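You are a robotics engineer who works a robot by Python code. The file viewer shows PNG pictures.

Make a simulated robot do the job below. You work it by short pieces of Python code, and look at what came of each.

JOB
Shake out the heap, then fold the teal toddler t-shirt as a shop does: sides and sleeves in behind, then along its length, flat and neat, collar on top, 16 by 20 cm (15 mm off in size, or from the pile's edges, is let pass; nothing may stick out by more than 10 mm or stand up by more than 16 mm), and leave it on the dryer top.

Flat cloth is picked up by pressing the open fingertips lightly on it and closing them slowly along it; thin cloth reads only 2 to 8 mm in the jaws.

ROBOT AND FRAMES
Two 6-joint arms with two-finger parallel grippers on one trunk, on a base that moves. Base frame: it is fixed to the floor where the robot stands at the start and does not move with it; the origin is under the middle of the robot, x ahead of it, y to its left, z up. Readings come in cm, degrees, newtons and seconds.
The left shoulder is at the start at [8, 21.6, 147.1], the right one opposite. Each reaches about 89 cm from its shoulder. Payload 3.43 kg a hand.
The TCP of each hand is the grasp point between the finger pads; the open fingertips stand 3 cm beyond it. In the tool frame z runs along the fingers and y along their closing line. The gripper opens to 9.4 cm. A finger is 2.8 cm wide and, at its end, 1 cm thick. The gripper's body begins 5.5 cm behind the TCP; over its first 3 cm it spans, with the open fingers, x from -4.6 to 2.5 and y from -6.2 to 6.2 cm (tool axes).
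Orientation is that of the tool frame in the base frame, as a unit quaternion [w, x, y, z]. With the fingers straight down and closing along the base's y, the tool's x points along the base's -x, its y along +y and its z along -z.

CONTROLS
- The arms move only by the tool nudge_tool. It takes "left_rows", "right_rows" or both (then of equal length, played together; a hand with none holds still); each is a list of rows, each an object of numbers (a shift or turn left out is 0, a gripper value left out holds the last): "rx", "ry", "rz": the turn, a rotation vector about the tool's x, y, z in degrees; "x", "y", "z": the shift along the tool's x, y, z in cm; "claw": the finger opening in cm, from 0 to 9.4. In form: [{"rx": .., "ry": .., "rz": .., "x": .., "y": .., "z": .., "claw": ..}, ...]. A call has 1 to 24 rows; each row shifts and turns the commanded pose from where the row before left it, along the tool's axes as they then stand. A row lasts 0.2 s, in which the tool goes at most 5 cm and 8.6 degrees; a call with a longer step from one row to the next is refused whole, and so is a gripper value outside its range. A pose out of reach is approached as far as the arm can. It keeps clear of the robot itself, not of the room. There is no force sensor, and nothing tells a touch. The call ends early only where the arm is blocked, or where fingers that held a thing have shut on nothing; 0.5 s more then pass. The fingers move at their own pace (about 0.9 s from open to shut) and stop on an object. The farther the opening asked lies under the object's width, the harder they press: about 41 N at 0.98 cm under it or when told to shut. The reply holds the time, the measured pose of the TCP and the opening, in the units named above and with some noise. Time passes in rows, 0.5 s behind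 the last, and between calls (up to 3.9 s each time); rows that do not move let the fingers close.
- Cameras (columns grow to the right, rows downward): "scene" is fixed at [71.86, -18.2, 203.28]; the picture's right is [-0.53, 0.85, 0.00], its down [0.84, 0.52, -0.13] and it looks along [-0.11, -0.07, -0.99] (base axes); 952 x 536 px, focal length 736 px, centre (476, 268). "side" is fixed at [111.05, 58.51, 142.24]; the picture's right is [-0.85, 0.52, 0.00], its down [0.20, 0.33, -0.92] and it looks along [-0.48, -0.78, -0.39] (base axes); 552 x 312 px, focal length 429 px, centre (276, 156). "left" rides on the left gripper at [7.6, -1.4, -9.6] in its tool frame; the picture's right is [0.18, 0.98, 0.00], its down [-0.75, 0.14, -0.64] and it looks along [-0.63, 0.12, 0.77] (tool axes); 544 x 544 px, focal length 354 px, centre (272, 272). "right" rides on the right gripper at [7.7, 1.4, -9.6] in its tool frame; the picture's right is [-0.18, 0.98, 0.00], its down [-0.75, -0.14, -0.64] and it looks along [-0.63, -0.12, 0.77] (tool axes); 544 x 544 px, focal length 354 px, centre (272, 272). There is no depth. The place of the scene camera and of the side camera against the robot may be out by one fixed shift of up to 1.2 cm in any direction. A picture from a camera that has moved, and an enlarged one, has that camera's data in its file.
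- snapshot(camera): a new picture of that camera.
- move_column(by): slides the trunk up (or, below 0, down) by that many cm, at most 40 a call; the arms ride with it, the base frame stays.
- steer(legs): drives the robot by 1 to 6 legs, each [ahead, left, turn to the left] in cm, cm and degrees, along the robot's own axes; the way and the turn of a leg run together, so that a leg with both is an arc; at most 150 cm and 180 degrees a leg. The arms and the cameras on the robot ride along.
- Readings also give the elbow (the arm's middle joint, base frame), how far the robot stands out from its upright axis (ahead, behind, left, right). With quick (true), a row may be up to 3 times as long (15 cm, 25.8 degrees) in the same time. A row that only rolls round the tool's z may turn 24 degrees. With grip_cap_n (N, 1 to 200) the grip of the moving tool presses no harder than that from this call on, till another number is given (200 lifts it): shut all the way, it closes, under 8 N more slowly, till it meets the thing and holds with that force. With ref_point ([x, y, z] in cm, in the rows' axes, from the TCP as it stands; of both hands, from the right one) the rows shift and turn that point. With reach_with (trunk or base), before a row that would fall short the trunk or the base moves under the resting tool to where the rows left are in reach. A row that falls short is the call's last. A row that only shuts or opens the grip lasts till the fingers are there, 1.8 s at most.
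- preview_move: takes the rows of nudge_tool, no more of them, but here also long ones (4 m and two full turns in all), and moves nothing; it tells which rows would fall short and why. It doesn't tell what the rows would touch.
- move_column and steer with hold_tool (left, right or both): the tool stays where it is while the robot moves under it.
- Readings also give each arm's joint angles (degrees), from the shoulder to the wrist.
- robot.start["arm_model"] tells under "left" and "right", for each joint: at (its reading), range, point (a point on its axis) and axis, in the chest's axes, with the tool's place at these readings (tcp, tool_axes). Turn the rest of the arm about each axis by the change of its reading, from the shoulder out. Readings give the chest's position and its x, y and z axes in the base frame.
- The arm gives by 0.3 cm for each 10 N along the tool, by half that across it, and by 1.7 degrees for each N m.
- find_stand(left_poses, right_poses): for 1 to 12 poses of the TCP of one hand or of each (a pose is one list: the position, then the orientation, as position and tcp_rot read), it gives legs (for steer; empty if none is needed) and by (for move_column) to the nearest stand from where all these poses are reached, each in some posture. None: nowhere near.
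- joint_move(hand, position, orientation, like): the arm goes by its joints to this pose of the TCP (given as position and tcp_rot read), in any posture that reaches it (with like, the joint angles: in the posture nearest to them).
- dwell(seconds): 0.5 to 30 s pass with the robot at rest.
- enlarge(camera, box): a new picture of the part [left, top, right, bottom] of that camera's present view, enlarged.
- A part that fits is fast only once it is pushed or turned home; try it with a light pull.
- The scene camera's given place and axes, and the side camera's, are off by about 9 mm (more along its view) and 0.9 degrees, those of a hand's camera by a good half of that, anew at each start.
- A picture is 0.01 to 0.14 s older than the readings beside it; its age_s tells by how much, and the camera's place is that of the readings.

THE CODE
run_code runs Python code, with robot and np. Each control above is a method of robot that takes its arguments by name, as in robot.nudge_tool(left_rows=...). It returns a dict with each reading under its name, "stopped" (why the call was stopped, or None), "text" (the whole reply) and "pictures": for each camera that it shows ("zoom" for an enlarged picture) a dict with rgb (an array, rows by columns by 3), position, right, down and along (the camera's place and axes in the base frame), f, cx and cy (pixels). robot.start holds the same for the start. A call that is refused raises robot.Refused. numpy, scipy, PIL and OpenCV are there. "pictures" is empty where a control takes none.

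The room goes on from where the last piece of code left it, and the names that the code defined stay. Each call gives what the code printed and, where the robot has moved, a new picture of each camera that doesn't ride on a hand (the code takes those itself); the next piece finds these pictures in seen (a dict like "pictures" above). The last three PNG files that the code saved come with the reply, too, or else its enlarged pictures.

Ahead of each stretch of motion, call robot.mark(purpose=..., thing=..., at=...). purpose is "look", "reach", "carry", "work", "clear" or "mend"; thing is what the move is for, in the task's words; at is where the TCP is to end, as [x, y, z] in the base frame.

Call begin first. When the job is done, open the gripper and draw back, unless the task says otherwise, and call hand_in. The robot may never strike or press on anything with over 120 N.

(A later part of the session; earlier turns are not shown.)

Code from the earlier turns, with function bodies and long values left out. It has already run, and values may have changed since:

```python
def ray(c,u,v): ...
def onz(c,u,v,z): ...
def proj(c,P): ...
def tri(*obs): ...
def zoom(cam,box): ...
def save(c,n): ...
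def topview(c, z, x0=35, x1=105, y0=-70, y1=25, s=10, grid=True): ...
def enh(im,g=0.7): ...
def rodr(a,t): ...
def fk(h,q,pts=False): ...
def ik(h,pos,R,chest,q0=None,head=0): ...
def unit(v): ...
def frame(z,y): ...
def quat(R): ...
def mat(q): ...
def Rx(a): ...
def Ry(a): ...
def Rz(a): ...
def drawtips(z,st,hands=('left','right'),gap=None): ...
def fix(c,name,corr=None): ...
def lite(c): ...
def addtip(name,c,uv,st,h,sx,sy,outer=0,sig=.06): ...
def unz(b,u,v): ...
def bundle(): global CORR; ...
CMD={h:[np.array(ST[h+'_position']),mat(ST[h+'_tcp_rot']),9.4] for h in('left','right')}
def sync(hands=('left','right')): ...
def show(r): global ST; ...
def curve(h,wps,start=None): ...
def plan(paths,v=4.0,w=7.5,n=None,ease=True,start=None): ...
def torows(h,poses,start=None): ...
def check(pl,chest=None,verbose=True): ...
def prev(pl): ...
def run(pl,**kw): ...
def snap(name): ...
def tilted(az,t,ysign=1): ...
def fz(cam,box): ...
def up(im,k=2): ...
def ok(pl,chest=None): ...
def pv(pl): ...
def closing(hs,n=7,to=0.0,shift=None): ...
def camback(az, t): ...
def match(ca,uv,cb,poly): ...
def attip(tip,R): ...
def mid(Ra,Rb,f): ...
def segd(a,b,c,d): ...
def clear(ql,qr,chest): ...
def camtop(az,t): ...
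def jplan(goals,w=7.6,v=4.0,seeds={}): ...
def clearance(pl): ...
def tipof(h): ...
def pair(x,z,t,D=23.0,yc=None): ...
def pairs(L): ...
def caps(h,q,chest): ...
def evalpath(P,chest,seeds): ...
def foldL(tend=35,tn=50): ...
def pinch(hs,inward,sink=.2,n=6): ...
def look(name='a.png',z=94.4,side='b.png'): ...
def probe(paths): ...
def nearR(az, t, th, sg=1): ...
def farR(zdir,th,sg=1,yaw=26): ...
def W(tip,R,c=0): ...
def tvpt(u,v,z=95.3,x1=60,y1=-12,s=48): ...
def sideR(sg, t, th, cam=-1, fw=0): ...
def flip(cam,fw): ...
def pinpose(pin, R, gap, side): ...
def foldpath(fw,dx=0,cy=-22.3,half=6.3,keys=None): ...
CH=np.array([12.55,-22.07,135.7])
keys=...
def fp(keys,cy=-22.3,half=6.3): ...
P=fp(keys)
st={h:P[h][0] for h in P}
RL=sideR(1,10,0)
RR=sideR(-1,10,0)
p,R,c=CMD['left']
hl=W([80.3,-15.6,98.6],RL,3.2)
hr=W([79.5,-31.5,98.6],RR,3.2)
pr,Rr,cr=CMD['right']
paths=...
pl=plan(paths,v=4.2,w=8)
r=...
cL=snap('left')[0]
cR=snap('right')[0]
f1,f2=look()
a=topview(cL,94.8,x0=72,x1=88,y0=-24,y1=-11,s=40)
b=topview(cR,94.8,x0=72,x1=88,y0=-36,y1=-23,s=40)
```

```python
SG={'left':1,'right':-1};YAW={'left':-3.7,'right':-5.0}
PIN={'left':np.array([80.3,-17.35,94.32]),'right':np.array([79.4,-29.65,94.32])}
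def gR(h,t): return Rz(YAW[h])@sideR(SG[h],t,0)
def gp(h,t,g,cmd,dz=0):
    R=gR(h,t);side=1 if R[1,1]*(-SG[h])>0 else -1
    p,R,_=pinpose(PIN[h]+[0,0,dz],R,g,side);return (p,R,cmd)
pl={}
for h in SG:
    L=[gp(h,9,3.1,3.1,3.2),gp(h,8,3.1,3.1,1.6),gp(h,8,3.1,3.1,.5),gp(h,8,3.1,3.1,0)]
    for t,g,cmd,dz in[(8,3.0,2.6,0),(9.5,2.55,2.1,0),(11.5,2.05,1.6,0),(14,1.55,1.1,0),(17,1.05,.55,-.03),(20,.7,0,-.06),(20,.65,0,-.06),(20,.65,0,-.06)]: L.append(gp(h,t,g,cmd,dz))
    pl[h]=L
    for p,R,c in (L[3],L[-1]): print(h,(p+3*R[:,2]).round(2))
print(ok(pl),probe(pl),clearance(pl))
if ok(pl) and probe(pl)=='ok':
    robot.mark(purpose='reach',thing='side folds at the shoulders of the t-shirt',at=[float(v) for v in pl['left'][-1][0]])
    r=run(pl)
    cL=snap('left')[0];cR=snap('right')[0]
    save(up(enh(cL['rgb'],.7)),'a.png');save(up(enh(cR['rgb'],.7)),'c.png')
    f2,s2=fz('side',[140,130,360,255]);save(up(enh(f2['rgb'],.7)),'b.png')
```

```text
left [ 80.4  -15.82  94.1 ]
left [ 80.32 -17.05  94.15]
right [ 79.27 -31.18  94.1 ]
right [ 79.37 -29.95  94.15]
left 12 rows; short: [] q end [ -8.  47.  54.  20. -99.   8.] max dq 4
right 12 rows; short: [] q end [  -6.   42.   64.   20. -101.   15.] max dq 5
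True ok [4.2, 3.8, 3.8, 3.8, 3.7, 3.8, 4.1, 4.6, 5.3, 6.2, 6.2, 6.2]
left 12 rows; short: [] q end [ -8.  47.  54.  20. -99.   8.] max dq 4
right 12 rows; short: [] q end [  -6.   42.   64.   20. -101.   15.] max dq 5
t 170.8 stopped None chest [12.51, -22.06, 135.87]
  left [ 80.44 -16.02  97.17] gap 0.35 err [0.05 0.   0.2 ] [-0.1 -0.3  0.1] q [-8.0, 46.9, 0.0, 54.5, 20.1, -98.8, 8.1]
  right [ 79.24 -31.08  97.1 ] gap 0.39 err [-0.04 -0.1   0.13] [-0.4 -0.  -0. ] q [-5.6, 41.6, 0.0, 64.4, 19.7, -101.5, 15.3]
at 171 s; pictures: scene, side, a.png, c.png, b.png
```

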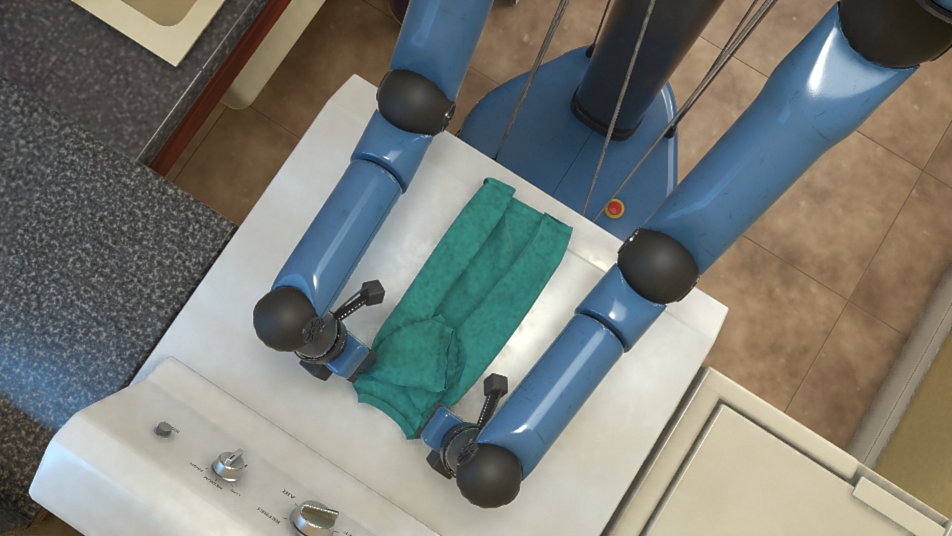

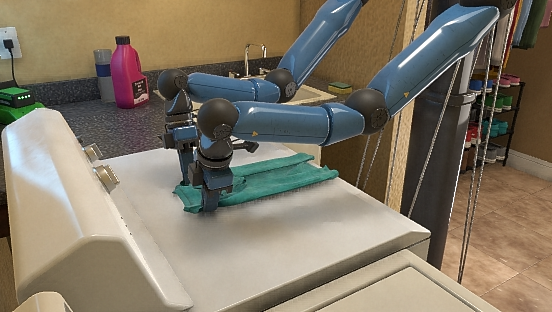

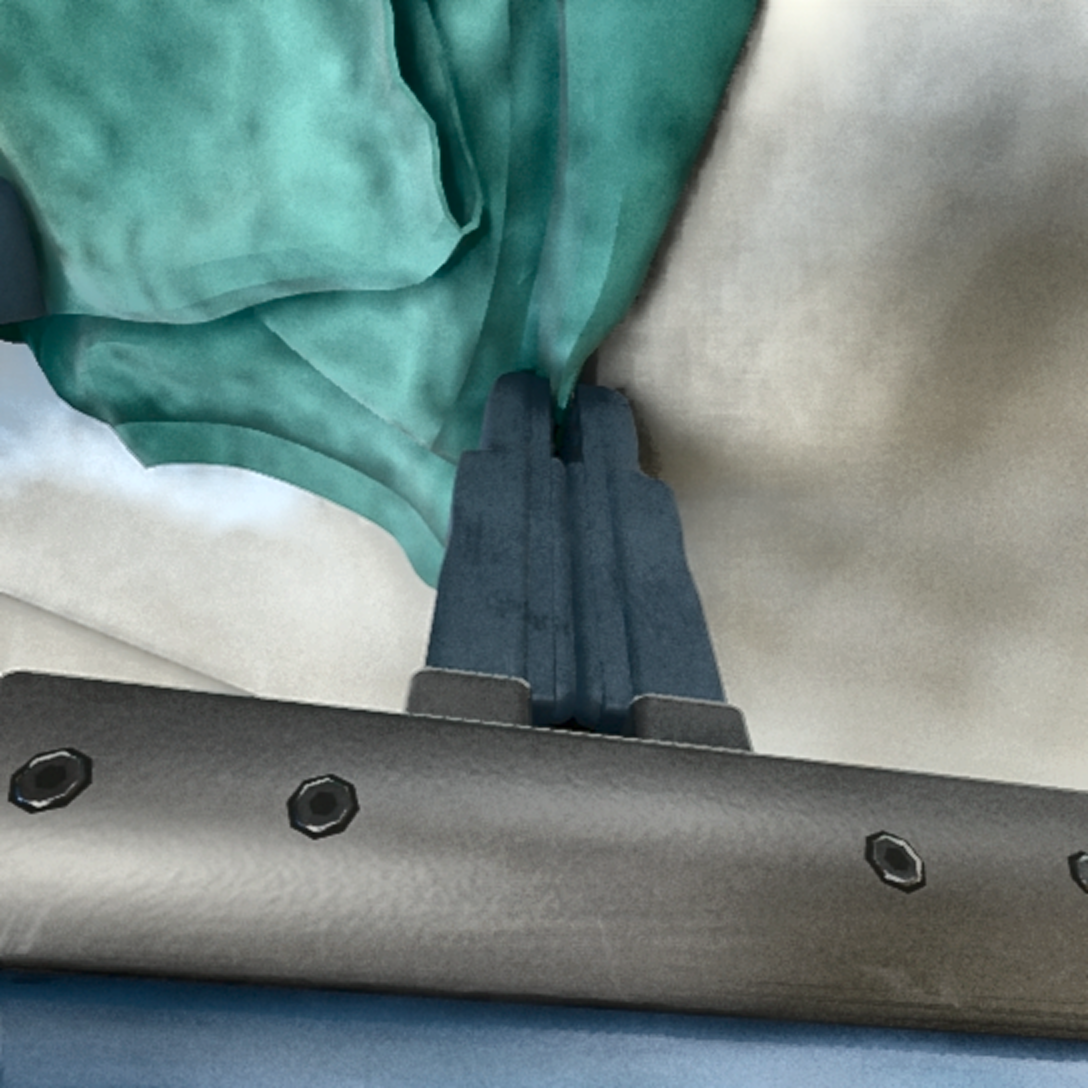

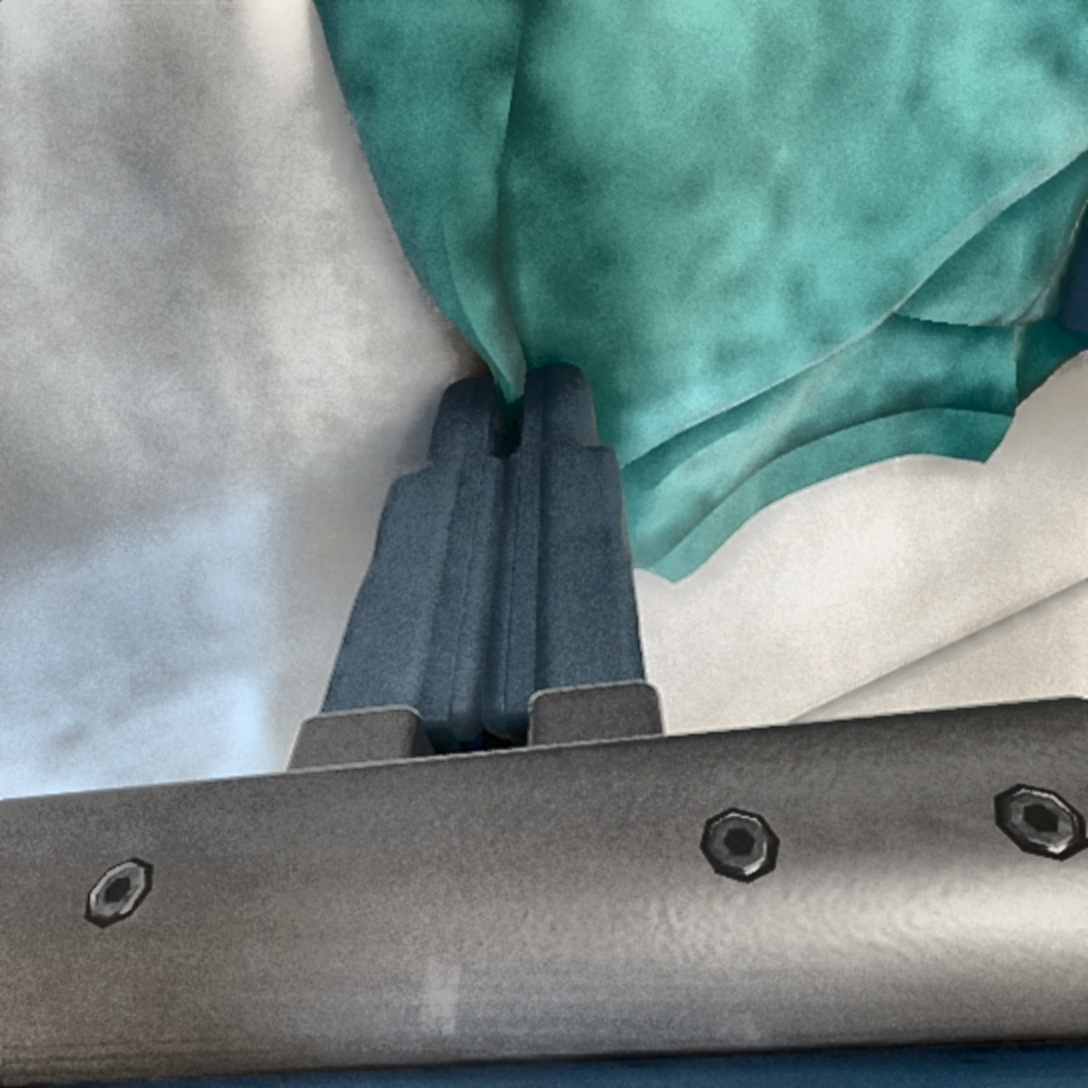

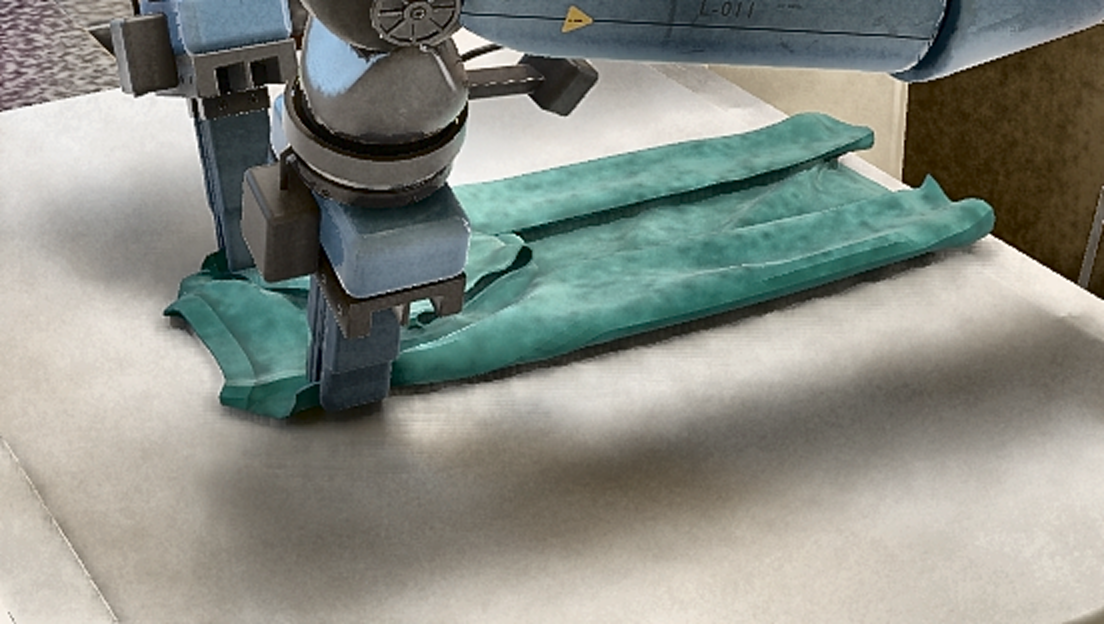

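```python
def key(x,z,t,th,fw=0,cy=-22.6,half=6.65,yaw=0,hy=None):
    o={}
    for h,sg in SG.items():
        tip=np.array([x,cy,z])+Rz(yaw)@np.array([0,sg*half,0])
        o[h]=W(tip,Rz(yaw if hy is None else hy[h])@sideR(sg,t,th,-1,fw),0)
    return o
def kp(ks): return {h:[k[h] for k in ks] for h in SG}
ks=[key(81.0,94.9,22,0,0,-23.4,6.5,-4,YAW),key(85.4,95.4,28,0,0,-23.0,6.6,-3.2),key(84.6,97.3,40,16,3,-22.9,6.65,-2.8)]
pl=plan(kp(ks),v=2.2,w=6)
if ok(pl) and probe(pl)=='ok':
    print(clearance(pl))
    robot.mark(purpose='work',thing='collar end of the t-shirt, to fold it along its length',at=[float(v) for v in pl['left'][-1][0]])
    r=run(pl)
    cL=snap('left')[0];cR=snap('right')[0]
    save(np.hstack([enh(cL['rgb'],.7),enh(cR['rgb'],.7)]),'c.png')
    f1,f2=look()
```

```text
left 7 rows; short: [(2, 0.2), (3, 0.3), (4, 0.1)] q end [ -1.  58.  30.  40. -88. -13.] max dq 26
right 7 rows; short: [] q end [  1.  50.  45.  40. -91.  -5.] max dq 13
at 171 s; pictures: none, as the robot has not moved
```

```python
ks=[key(81.0,94.9,22,0,0,-23.4,6.5,-4,YAW),key(84.6,95.4,25,0,0,-23.1,6.6,-3.2),key(83.7,97.3,38,16,3,-22.9,6.65,-2.8)]
pl=plan(kp(ks),v=2.0,w=6)
if ok(pl) and probe(pl)=='ok':
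    print(clearance(pl))
    robot.mark(purpose='work',thing='collar end of the t-shirt, to fold it along its length',at=[float(v) for v in pl['left'][-1][0]])
    r=run(pl)
    cL=snap('left')[0];cR=snap('right')[0]
    save(np.hstack([enh(cL['rgb'],.7),enh(cR['rgb'],.7)]),'c.png')
    f1,f2=look()
```

```text
left 7 rows; short: [] q end [ -1.  54.  39.  38. -92.  -9.] max dq 15
right 7 rows; short: [] q end [  0.  48.  51.  38. -94.  -2.] max dq 10
[6.8, 7.6, 8.2, 9.4, 10.2, 10.4, 10.5]
t 172.7 stopped None chest [12.55, -22.07, 135.87]
  left [ 84.05 -14.4   99.86] gap 0.31 err [0.03 0.01 0.2 ] [-0.1 -0.2 -0.1] q [-1.1, 54.0, 0.0, 39.9, 38.1, -92.1, -9.0]
  right [ 83.08 -31.46  99.71] gap 0.39 err [-0.11 -0.08  0.05] [ 0.1  0.1 -0.2] q [0.4, 47.8, 0.0, 51.8, 38.0, -94.2, -2.0]
at 173 s; pictures: scene, side, c.png, a.png, b.png
```

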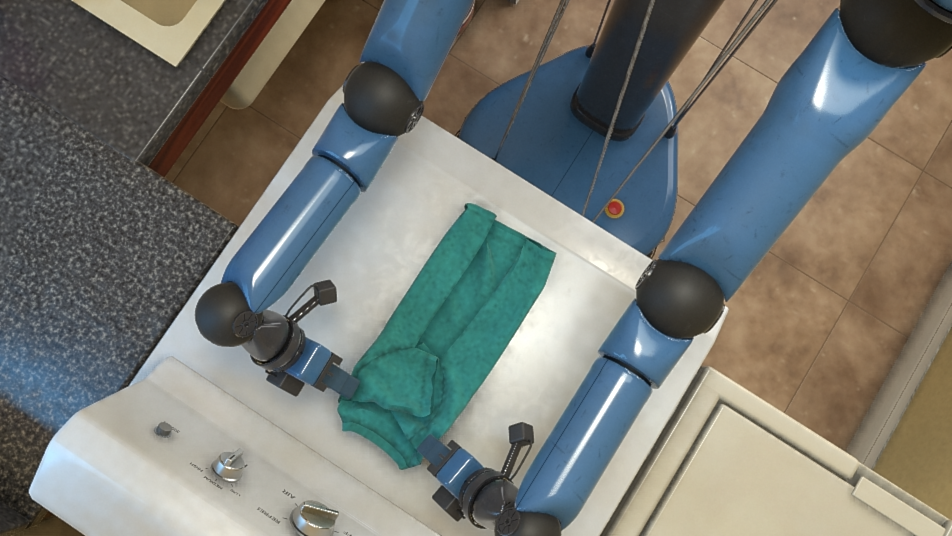

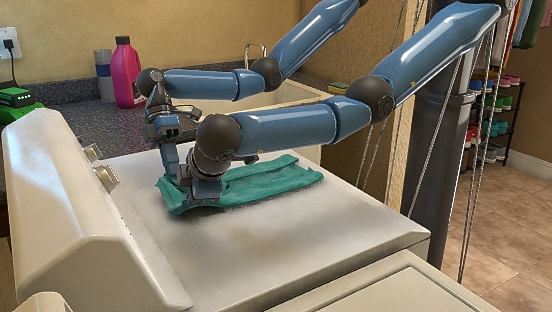

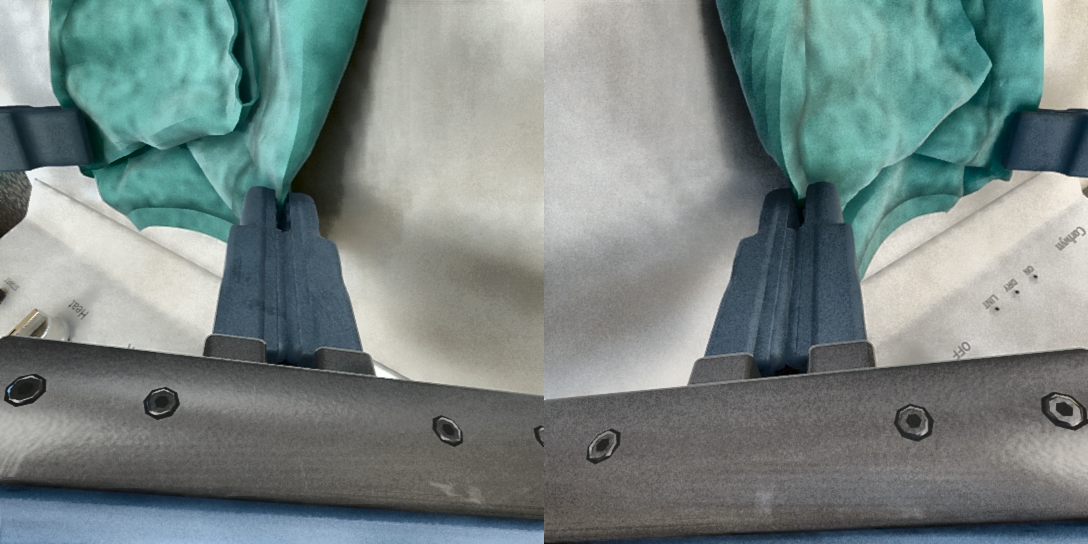

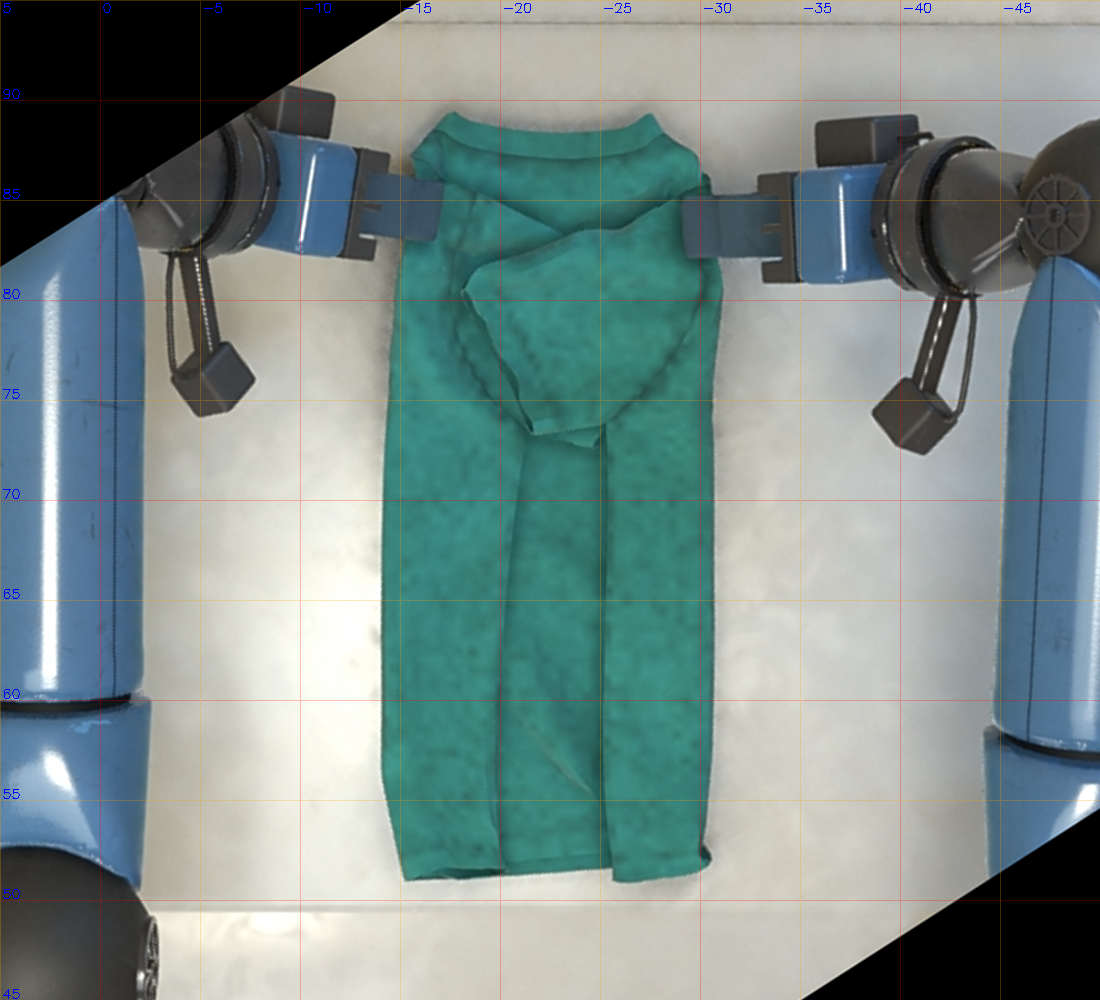

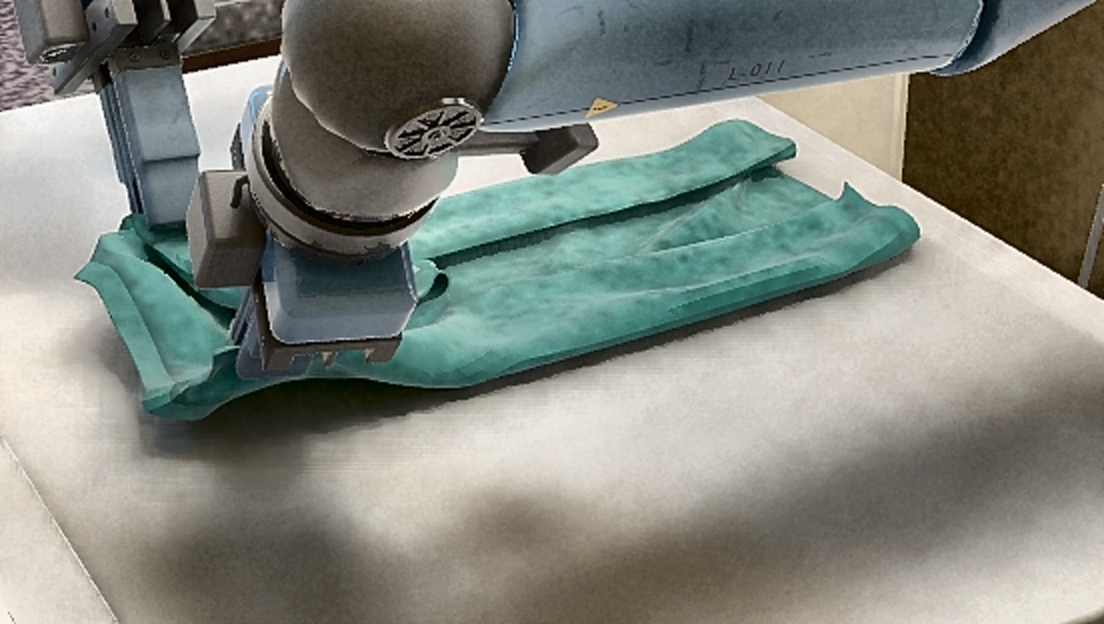

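```python
f,s=fz('side',[148,165,240,225]);save(up(enh(f['rgb'],.7)),'b.png')
P=np.array([proj(seen['scene'],p) for p in [(76,-33,97),(76,-13,97),(91,-33,97),(91,-13,97)]])
b=[int(P[:,0].min()),int(P[:,1].min()),int(P[:,0].max()),int(P[:,1].max())]
f,s=fz('scene',b);save(topview(f,97,x0=76,x1=91,y0=-33,y1=-13,s=55),'a.png')
a,_=fz('left',[130,0,400,270]);b,_=fz('right',[130,0,400,270])
save(np.hstack([enh(a['rgb'],.7),enh(b['rgb'],.7)]),'c.png')
```

```text
at 173 s; pictures: b.png, a.png, c.png
```

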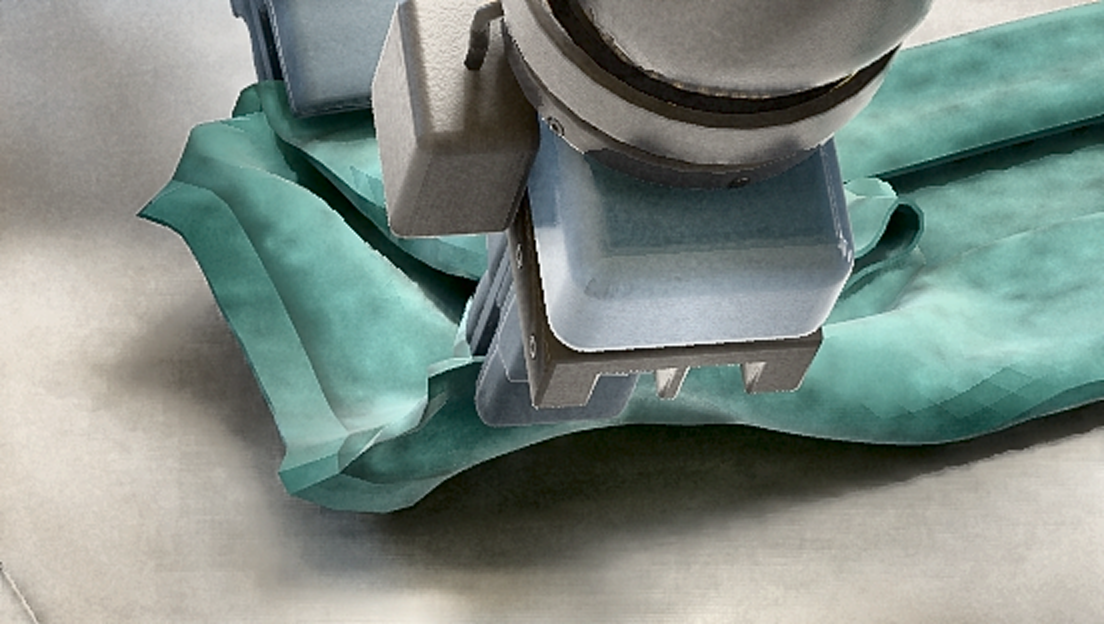

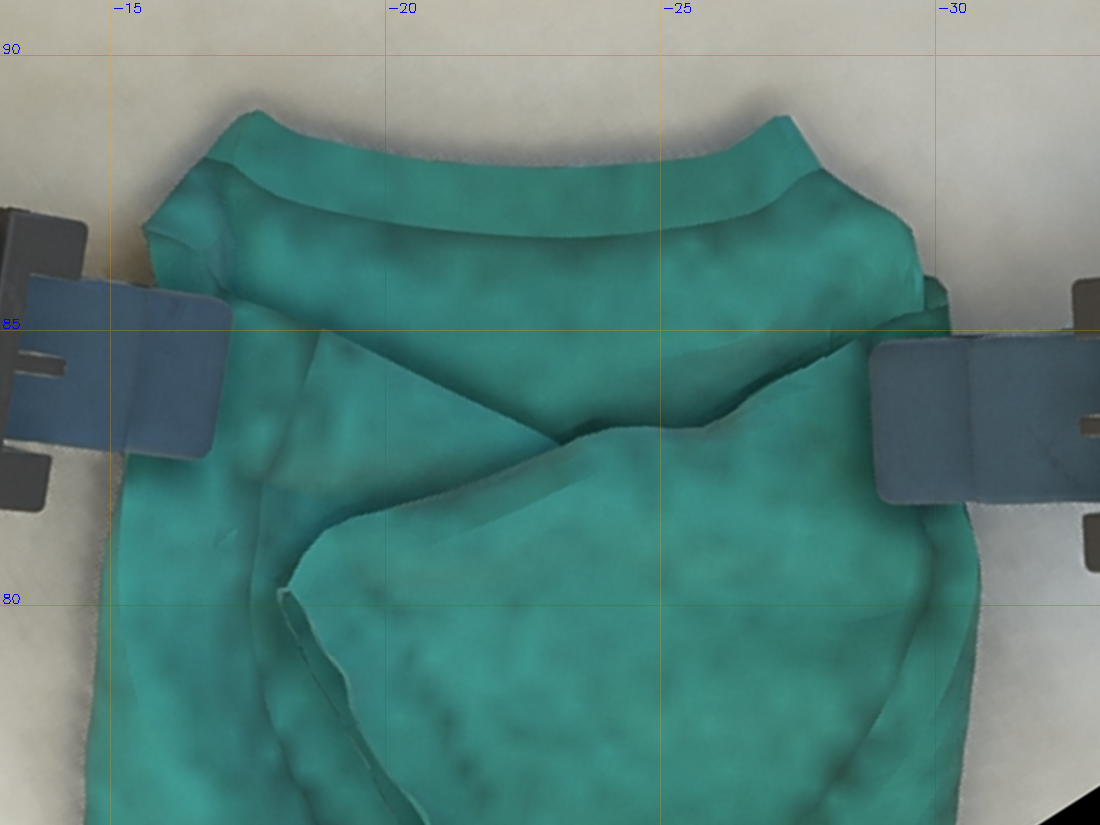

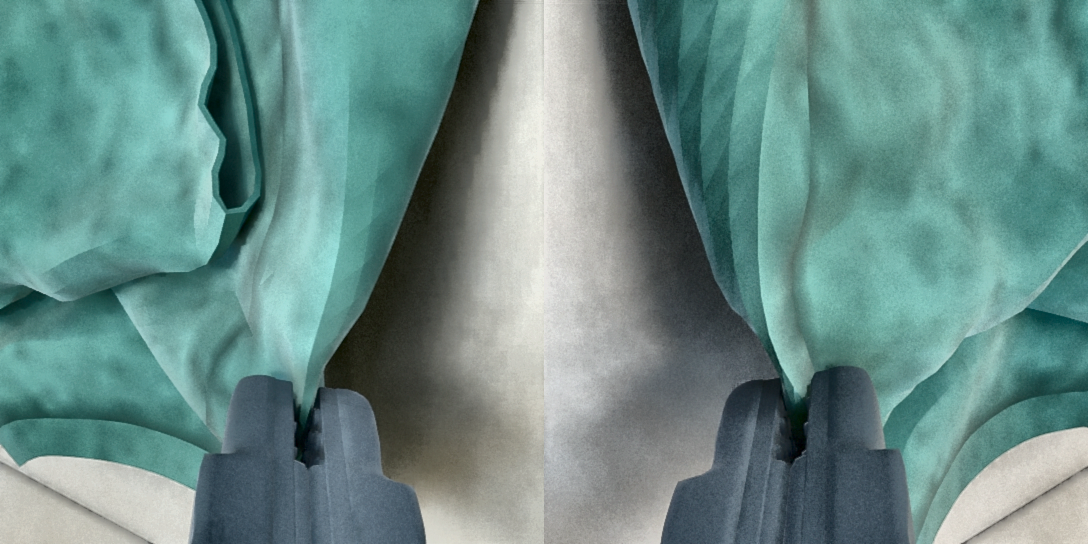

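```python
ks=[key(81.2,100,56,40,7,-22.8,6.9,-2.2),key(76.6,104.3,76,72,9,-22.6,7.05,-1.4),key(72,107.8,84,92,6,-22.45,7.1,-.7)]
pl=plan(kp(ks),v=2.5,w=7.5)
if ok(pl) and probe(pl)=='ok':
    print(clearance(pl))
    robot.mark(purpose='work',thing='collar end of the t-shirt, to fold it along its length',at=[float(v) for v in pl['left'][-1][0]])
    r=run(pl)
    cL=snap('left')[0];cR=snap('right')[0]
    save(np.hstack([enh(cL['rgb'],.7),enh(cR['rgb'],.7)]),'c.png')
    f1,f2=look()
```

```text
left 14 rows; short: [] q end [ 10.  25.  82.  86. -96. -76.] max dq 6
right 14 rows; short: [] q end [ 11.  24.  83.  85. -96. -75.] max dq 6
[10.7, 11.0, 11.2, 11.4, 11.5, 11.6, 11.8, 11.9, 11.9, 12.0, 12.1, 12.1, 12.2, 12.2]
t 176.0 stopped None chest [12.57, -22.07, 135.86]
  left [ 71.83 -12.34 108.26] gap 0.31 err [0.02 0.04 0.15] [-0.1 -0.2  0.4] q [9.7, 24.8, 0.0, 82.4, 85.6, -95.6, -75.4]
  right [ 71.54 -32.54 108.19] gap 0.35 err [-0.03 -0.03  0.08] [-0.3  0.1  0.2] q [10.7, 24.1, 0.0, 83.7, 85.3, -95.8, -74.6]
at 178 s; pictures: scene, side, c.png, a.png, b.png
```

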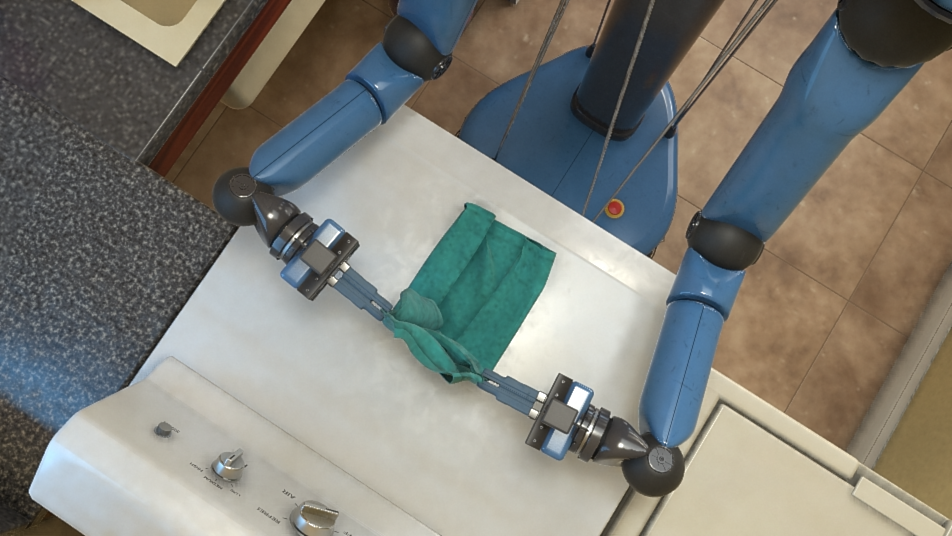

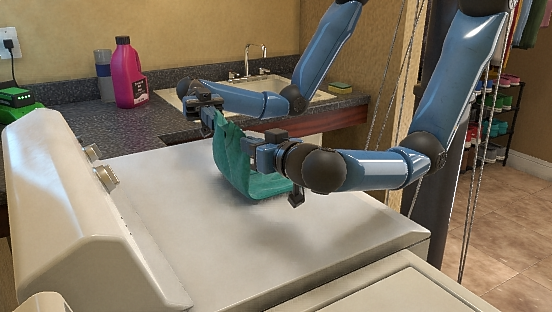

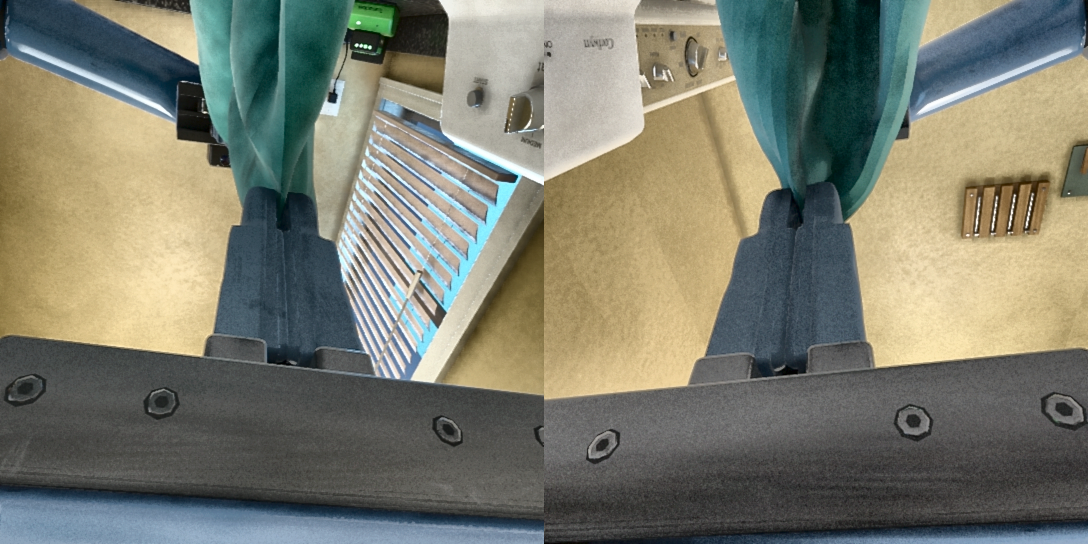

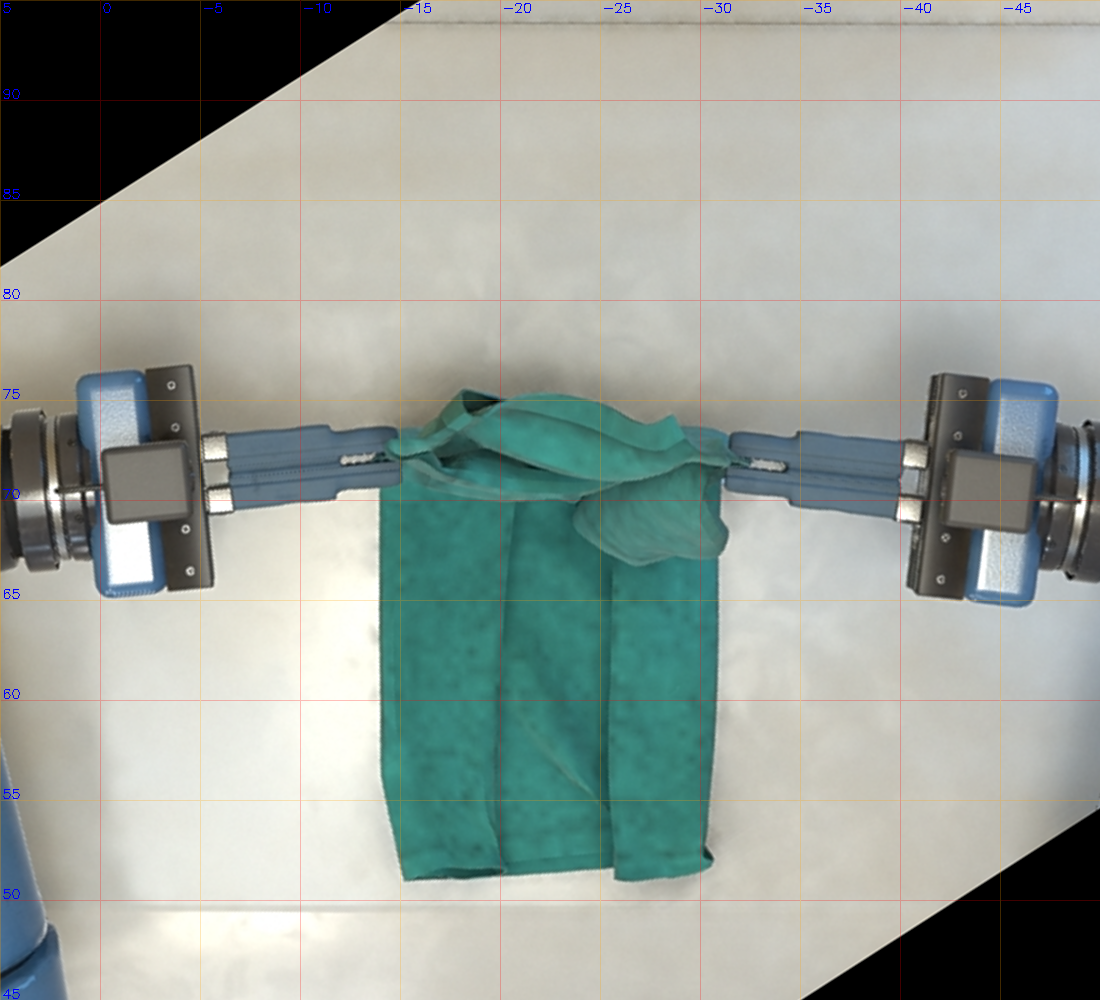

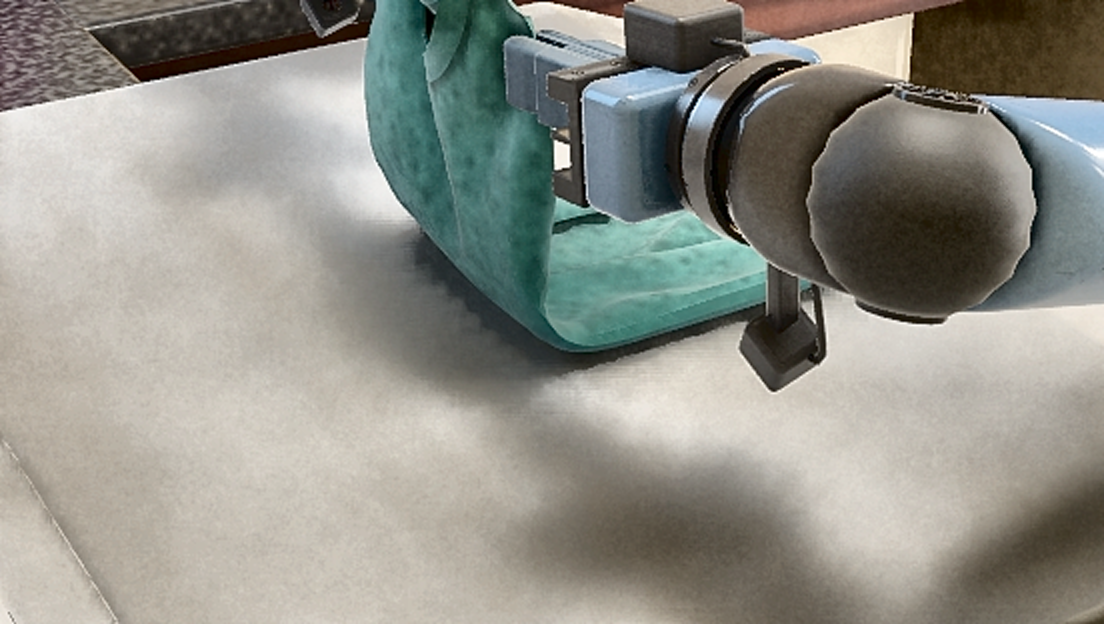

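```python
P=np.array([proj(seen['scene'],p) for p in [(63,-33,103),(63,-13,103),(77,-33,103),(77,-13,103)]])
b=[int(P[:,0].min()),int(P[:,1].min()),int(P[:,0].max()),int(P[:,1].max())]
f,s=fz('scene',b);f['rgb']=enh(f['rgb'],.7);save(topview(f,103,x0=63,x1=77,y0=-33,y1=-13,s=55),'a.png')
f,s=fz('side',[195,100,305,210]);save(up(enh(f['rgb'],.7)),'b.png')
a,_=fz('left',[130,0,400,270]);b,_=fz('right',[130,0,400,270])
save(np.hstack([enh(a['rgb'],.7),enh(b['rgb'],.55)]),'c.png')
for c in (cL,cR): print(np.round(c['position'],1),np.round(c['along'],2),np.round(c['right'],2),np.round(c['down'],2))
```

```text
[ 69.4  -2.8 102. ] [ 0.17 -0.81  0.55] [ 0.98  0.11 -0.15] [0.06 0.57 0.82]
[ 69.  -41.7 102.2] [0.19 0.82 0.55] [-0.98  0.13  0.14] [ 0.05 -0.56  0.83]
at 178 s; pictures: a.png, b.png, c.png
```

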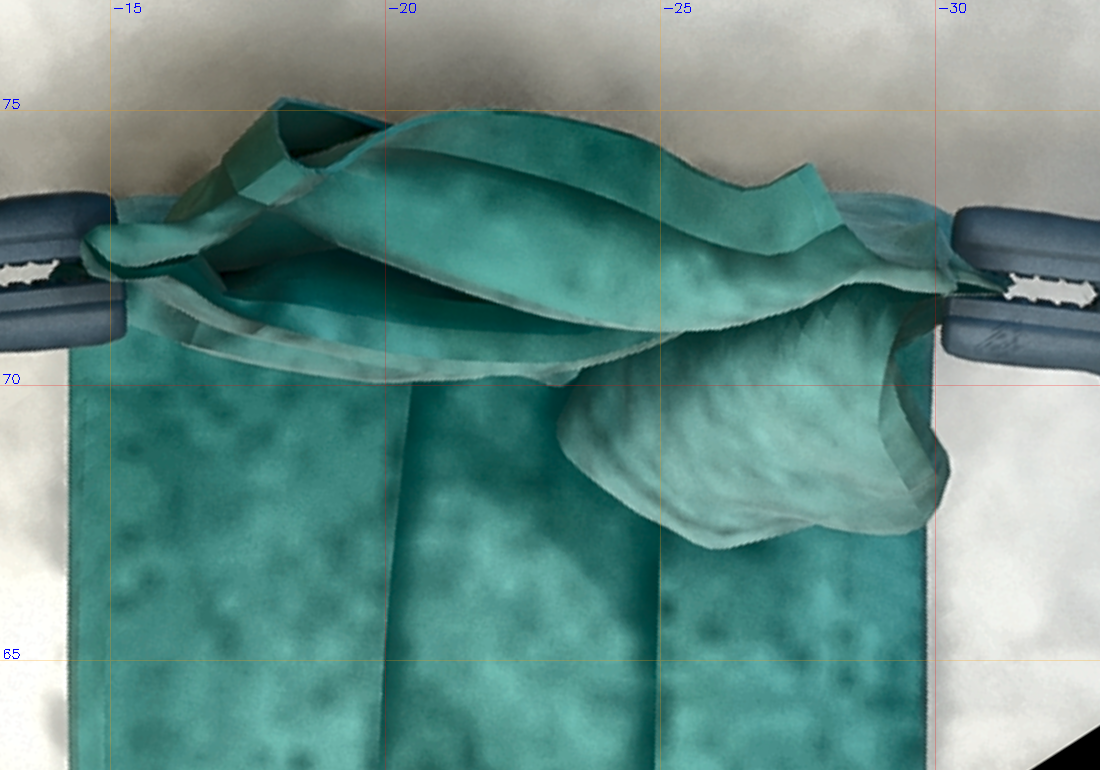

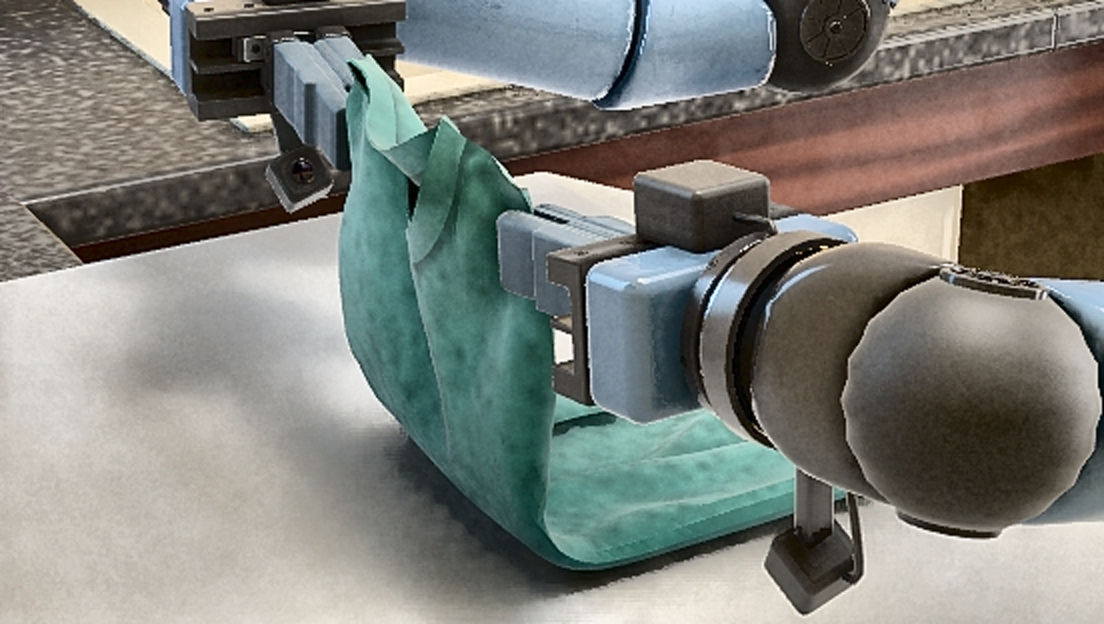

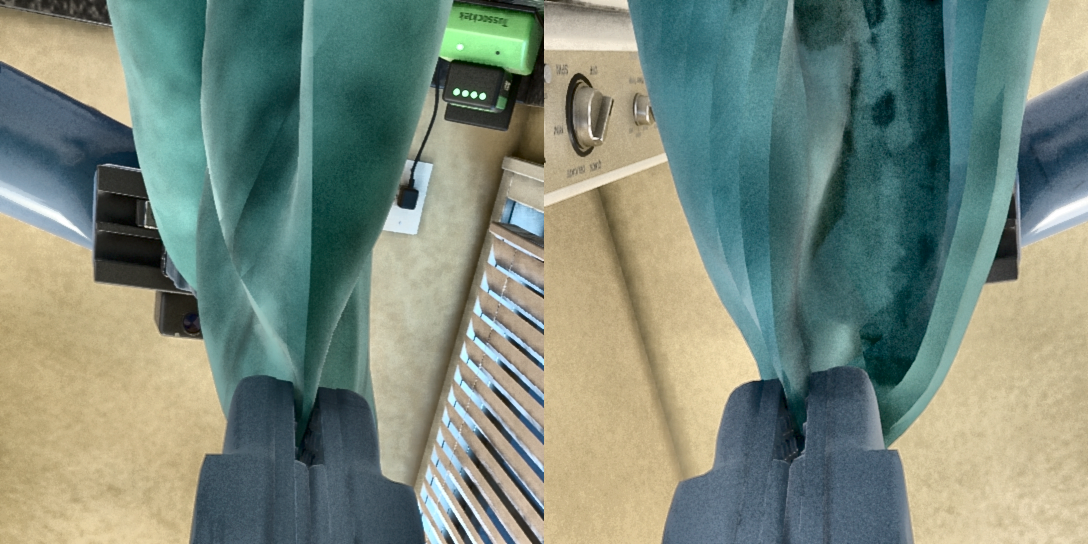

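```python
ks=[key(77,104.2,76,66,10,-22.6,7.15,-1.4),key(81.6,99.8,58,32,8,-22.8,7.15,-2.2),key(84.0,96.4,42,8,4,-22.9,7.1,-2.8)]
pl=plan(kp(ks),v=3.5,w=8.2)
if ok(pl) and probe(pl)=='ok':
    robot.mark(purpose='mend',thing='right sleeve of the t-shirt, which flopped over',at=[float(v) for v in pl['left'][-1][0]])
    r=run(pl)
    cL=snap('left')[0];cR=snap('right')[0]
    save(np.hstack([enh(cL['rgb'],.7),enh(cR['rgb'],.7)]),'c.png')
    f1,f2=look()
```

```text
left 13 rows; short: [] q end [  0.  55.  34.  42. -89.  -8.] max dq 7
right 13 rows; short: [] q end [  2.  48.  48.  42. -91.  -1.] max dq 7
t 180.6 stopped None chest [12.55, -22.09, 135.86]
  left [ 84.38 -13.83  98.76] gap 0.31 err [ 0.08 -0.03  0.13] [-0.3 -0.2  0.3] q [0.4, 54.7, 0.0, 34.8, 42.2, -88.8, -8.0]
  right [ 83.36 -32.02  98.69] gap 0.35 err [-0.06 -0.04  0.06] [-0.2  0.1  0.1] q [1.8, 47.8, 0.0, 48.4, 41.6, -91.5, -0.5]
at 181 s; pictures: scene, side, c.png, a.png, b.png
```

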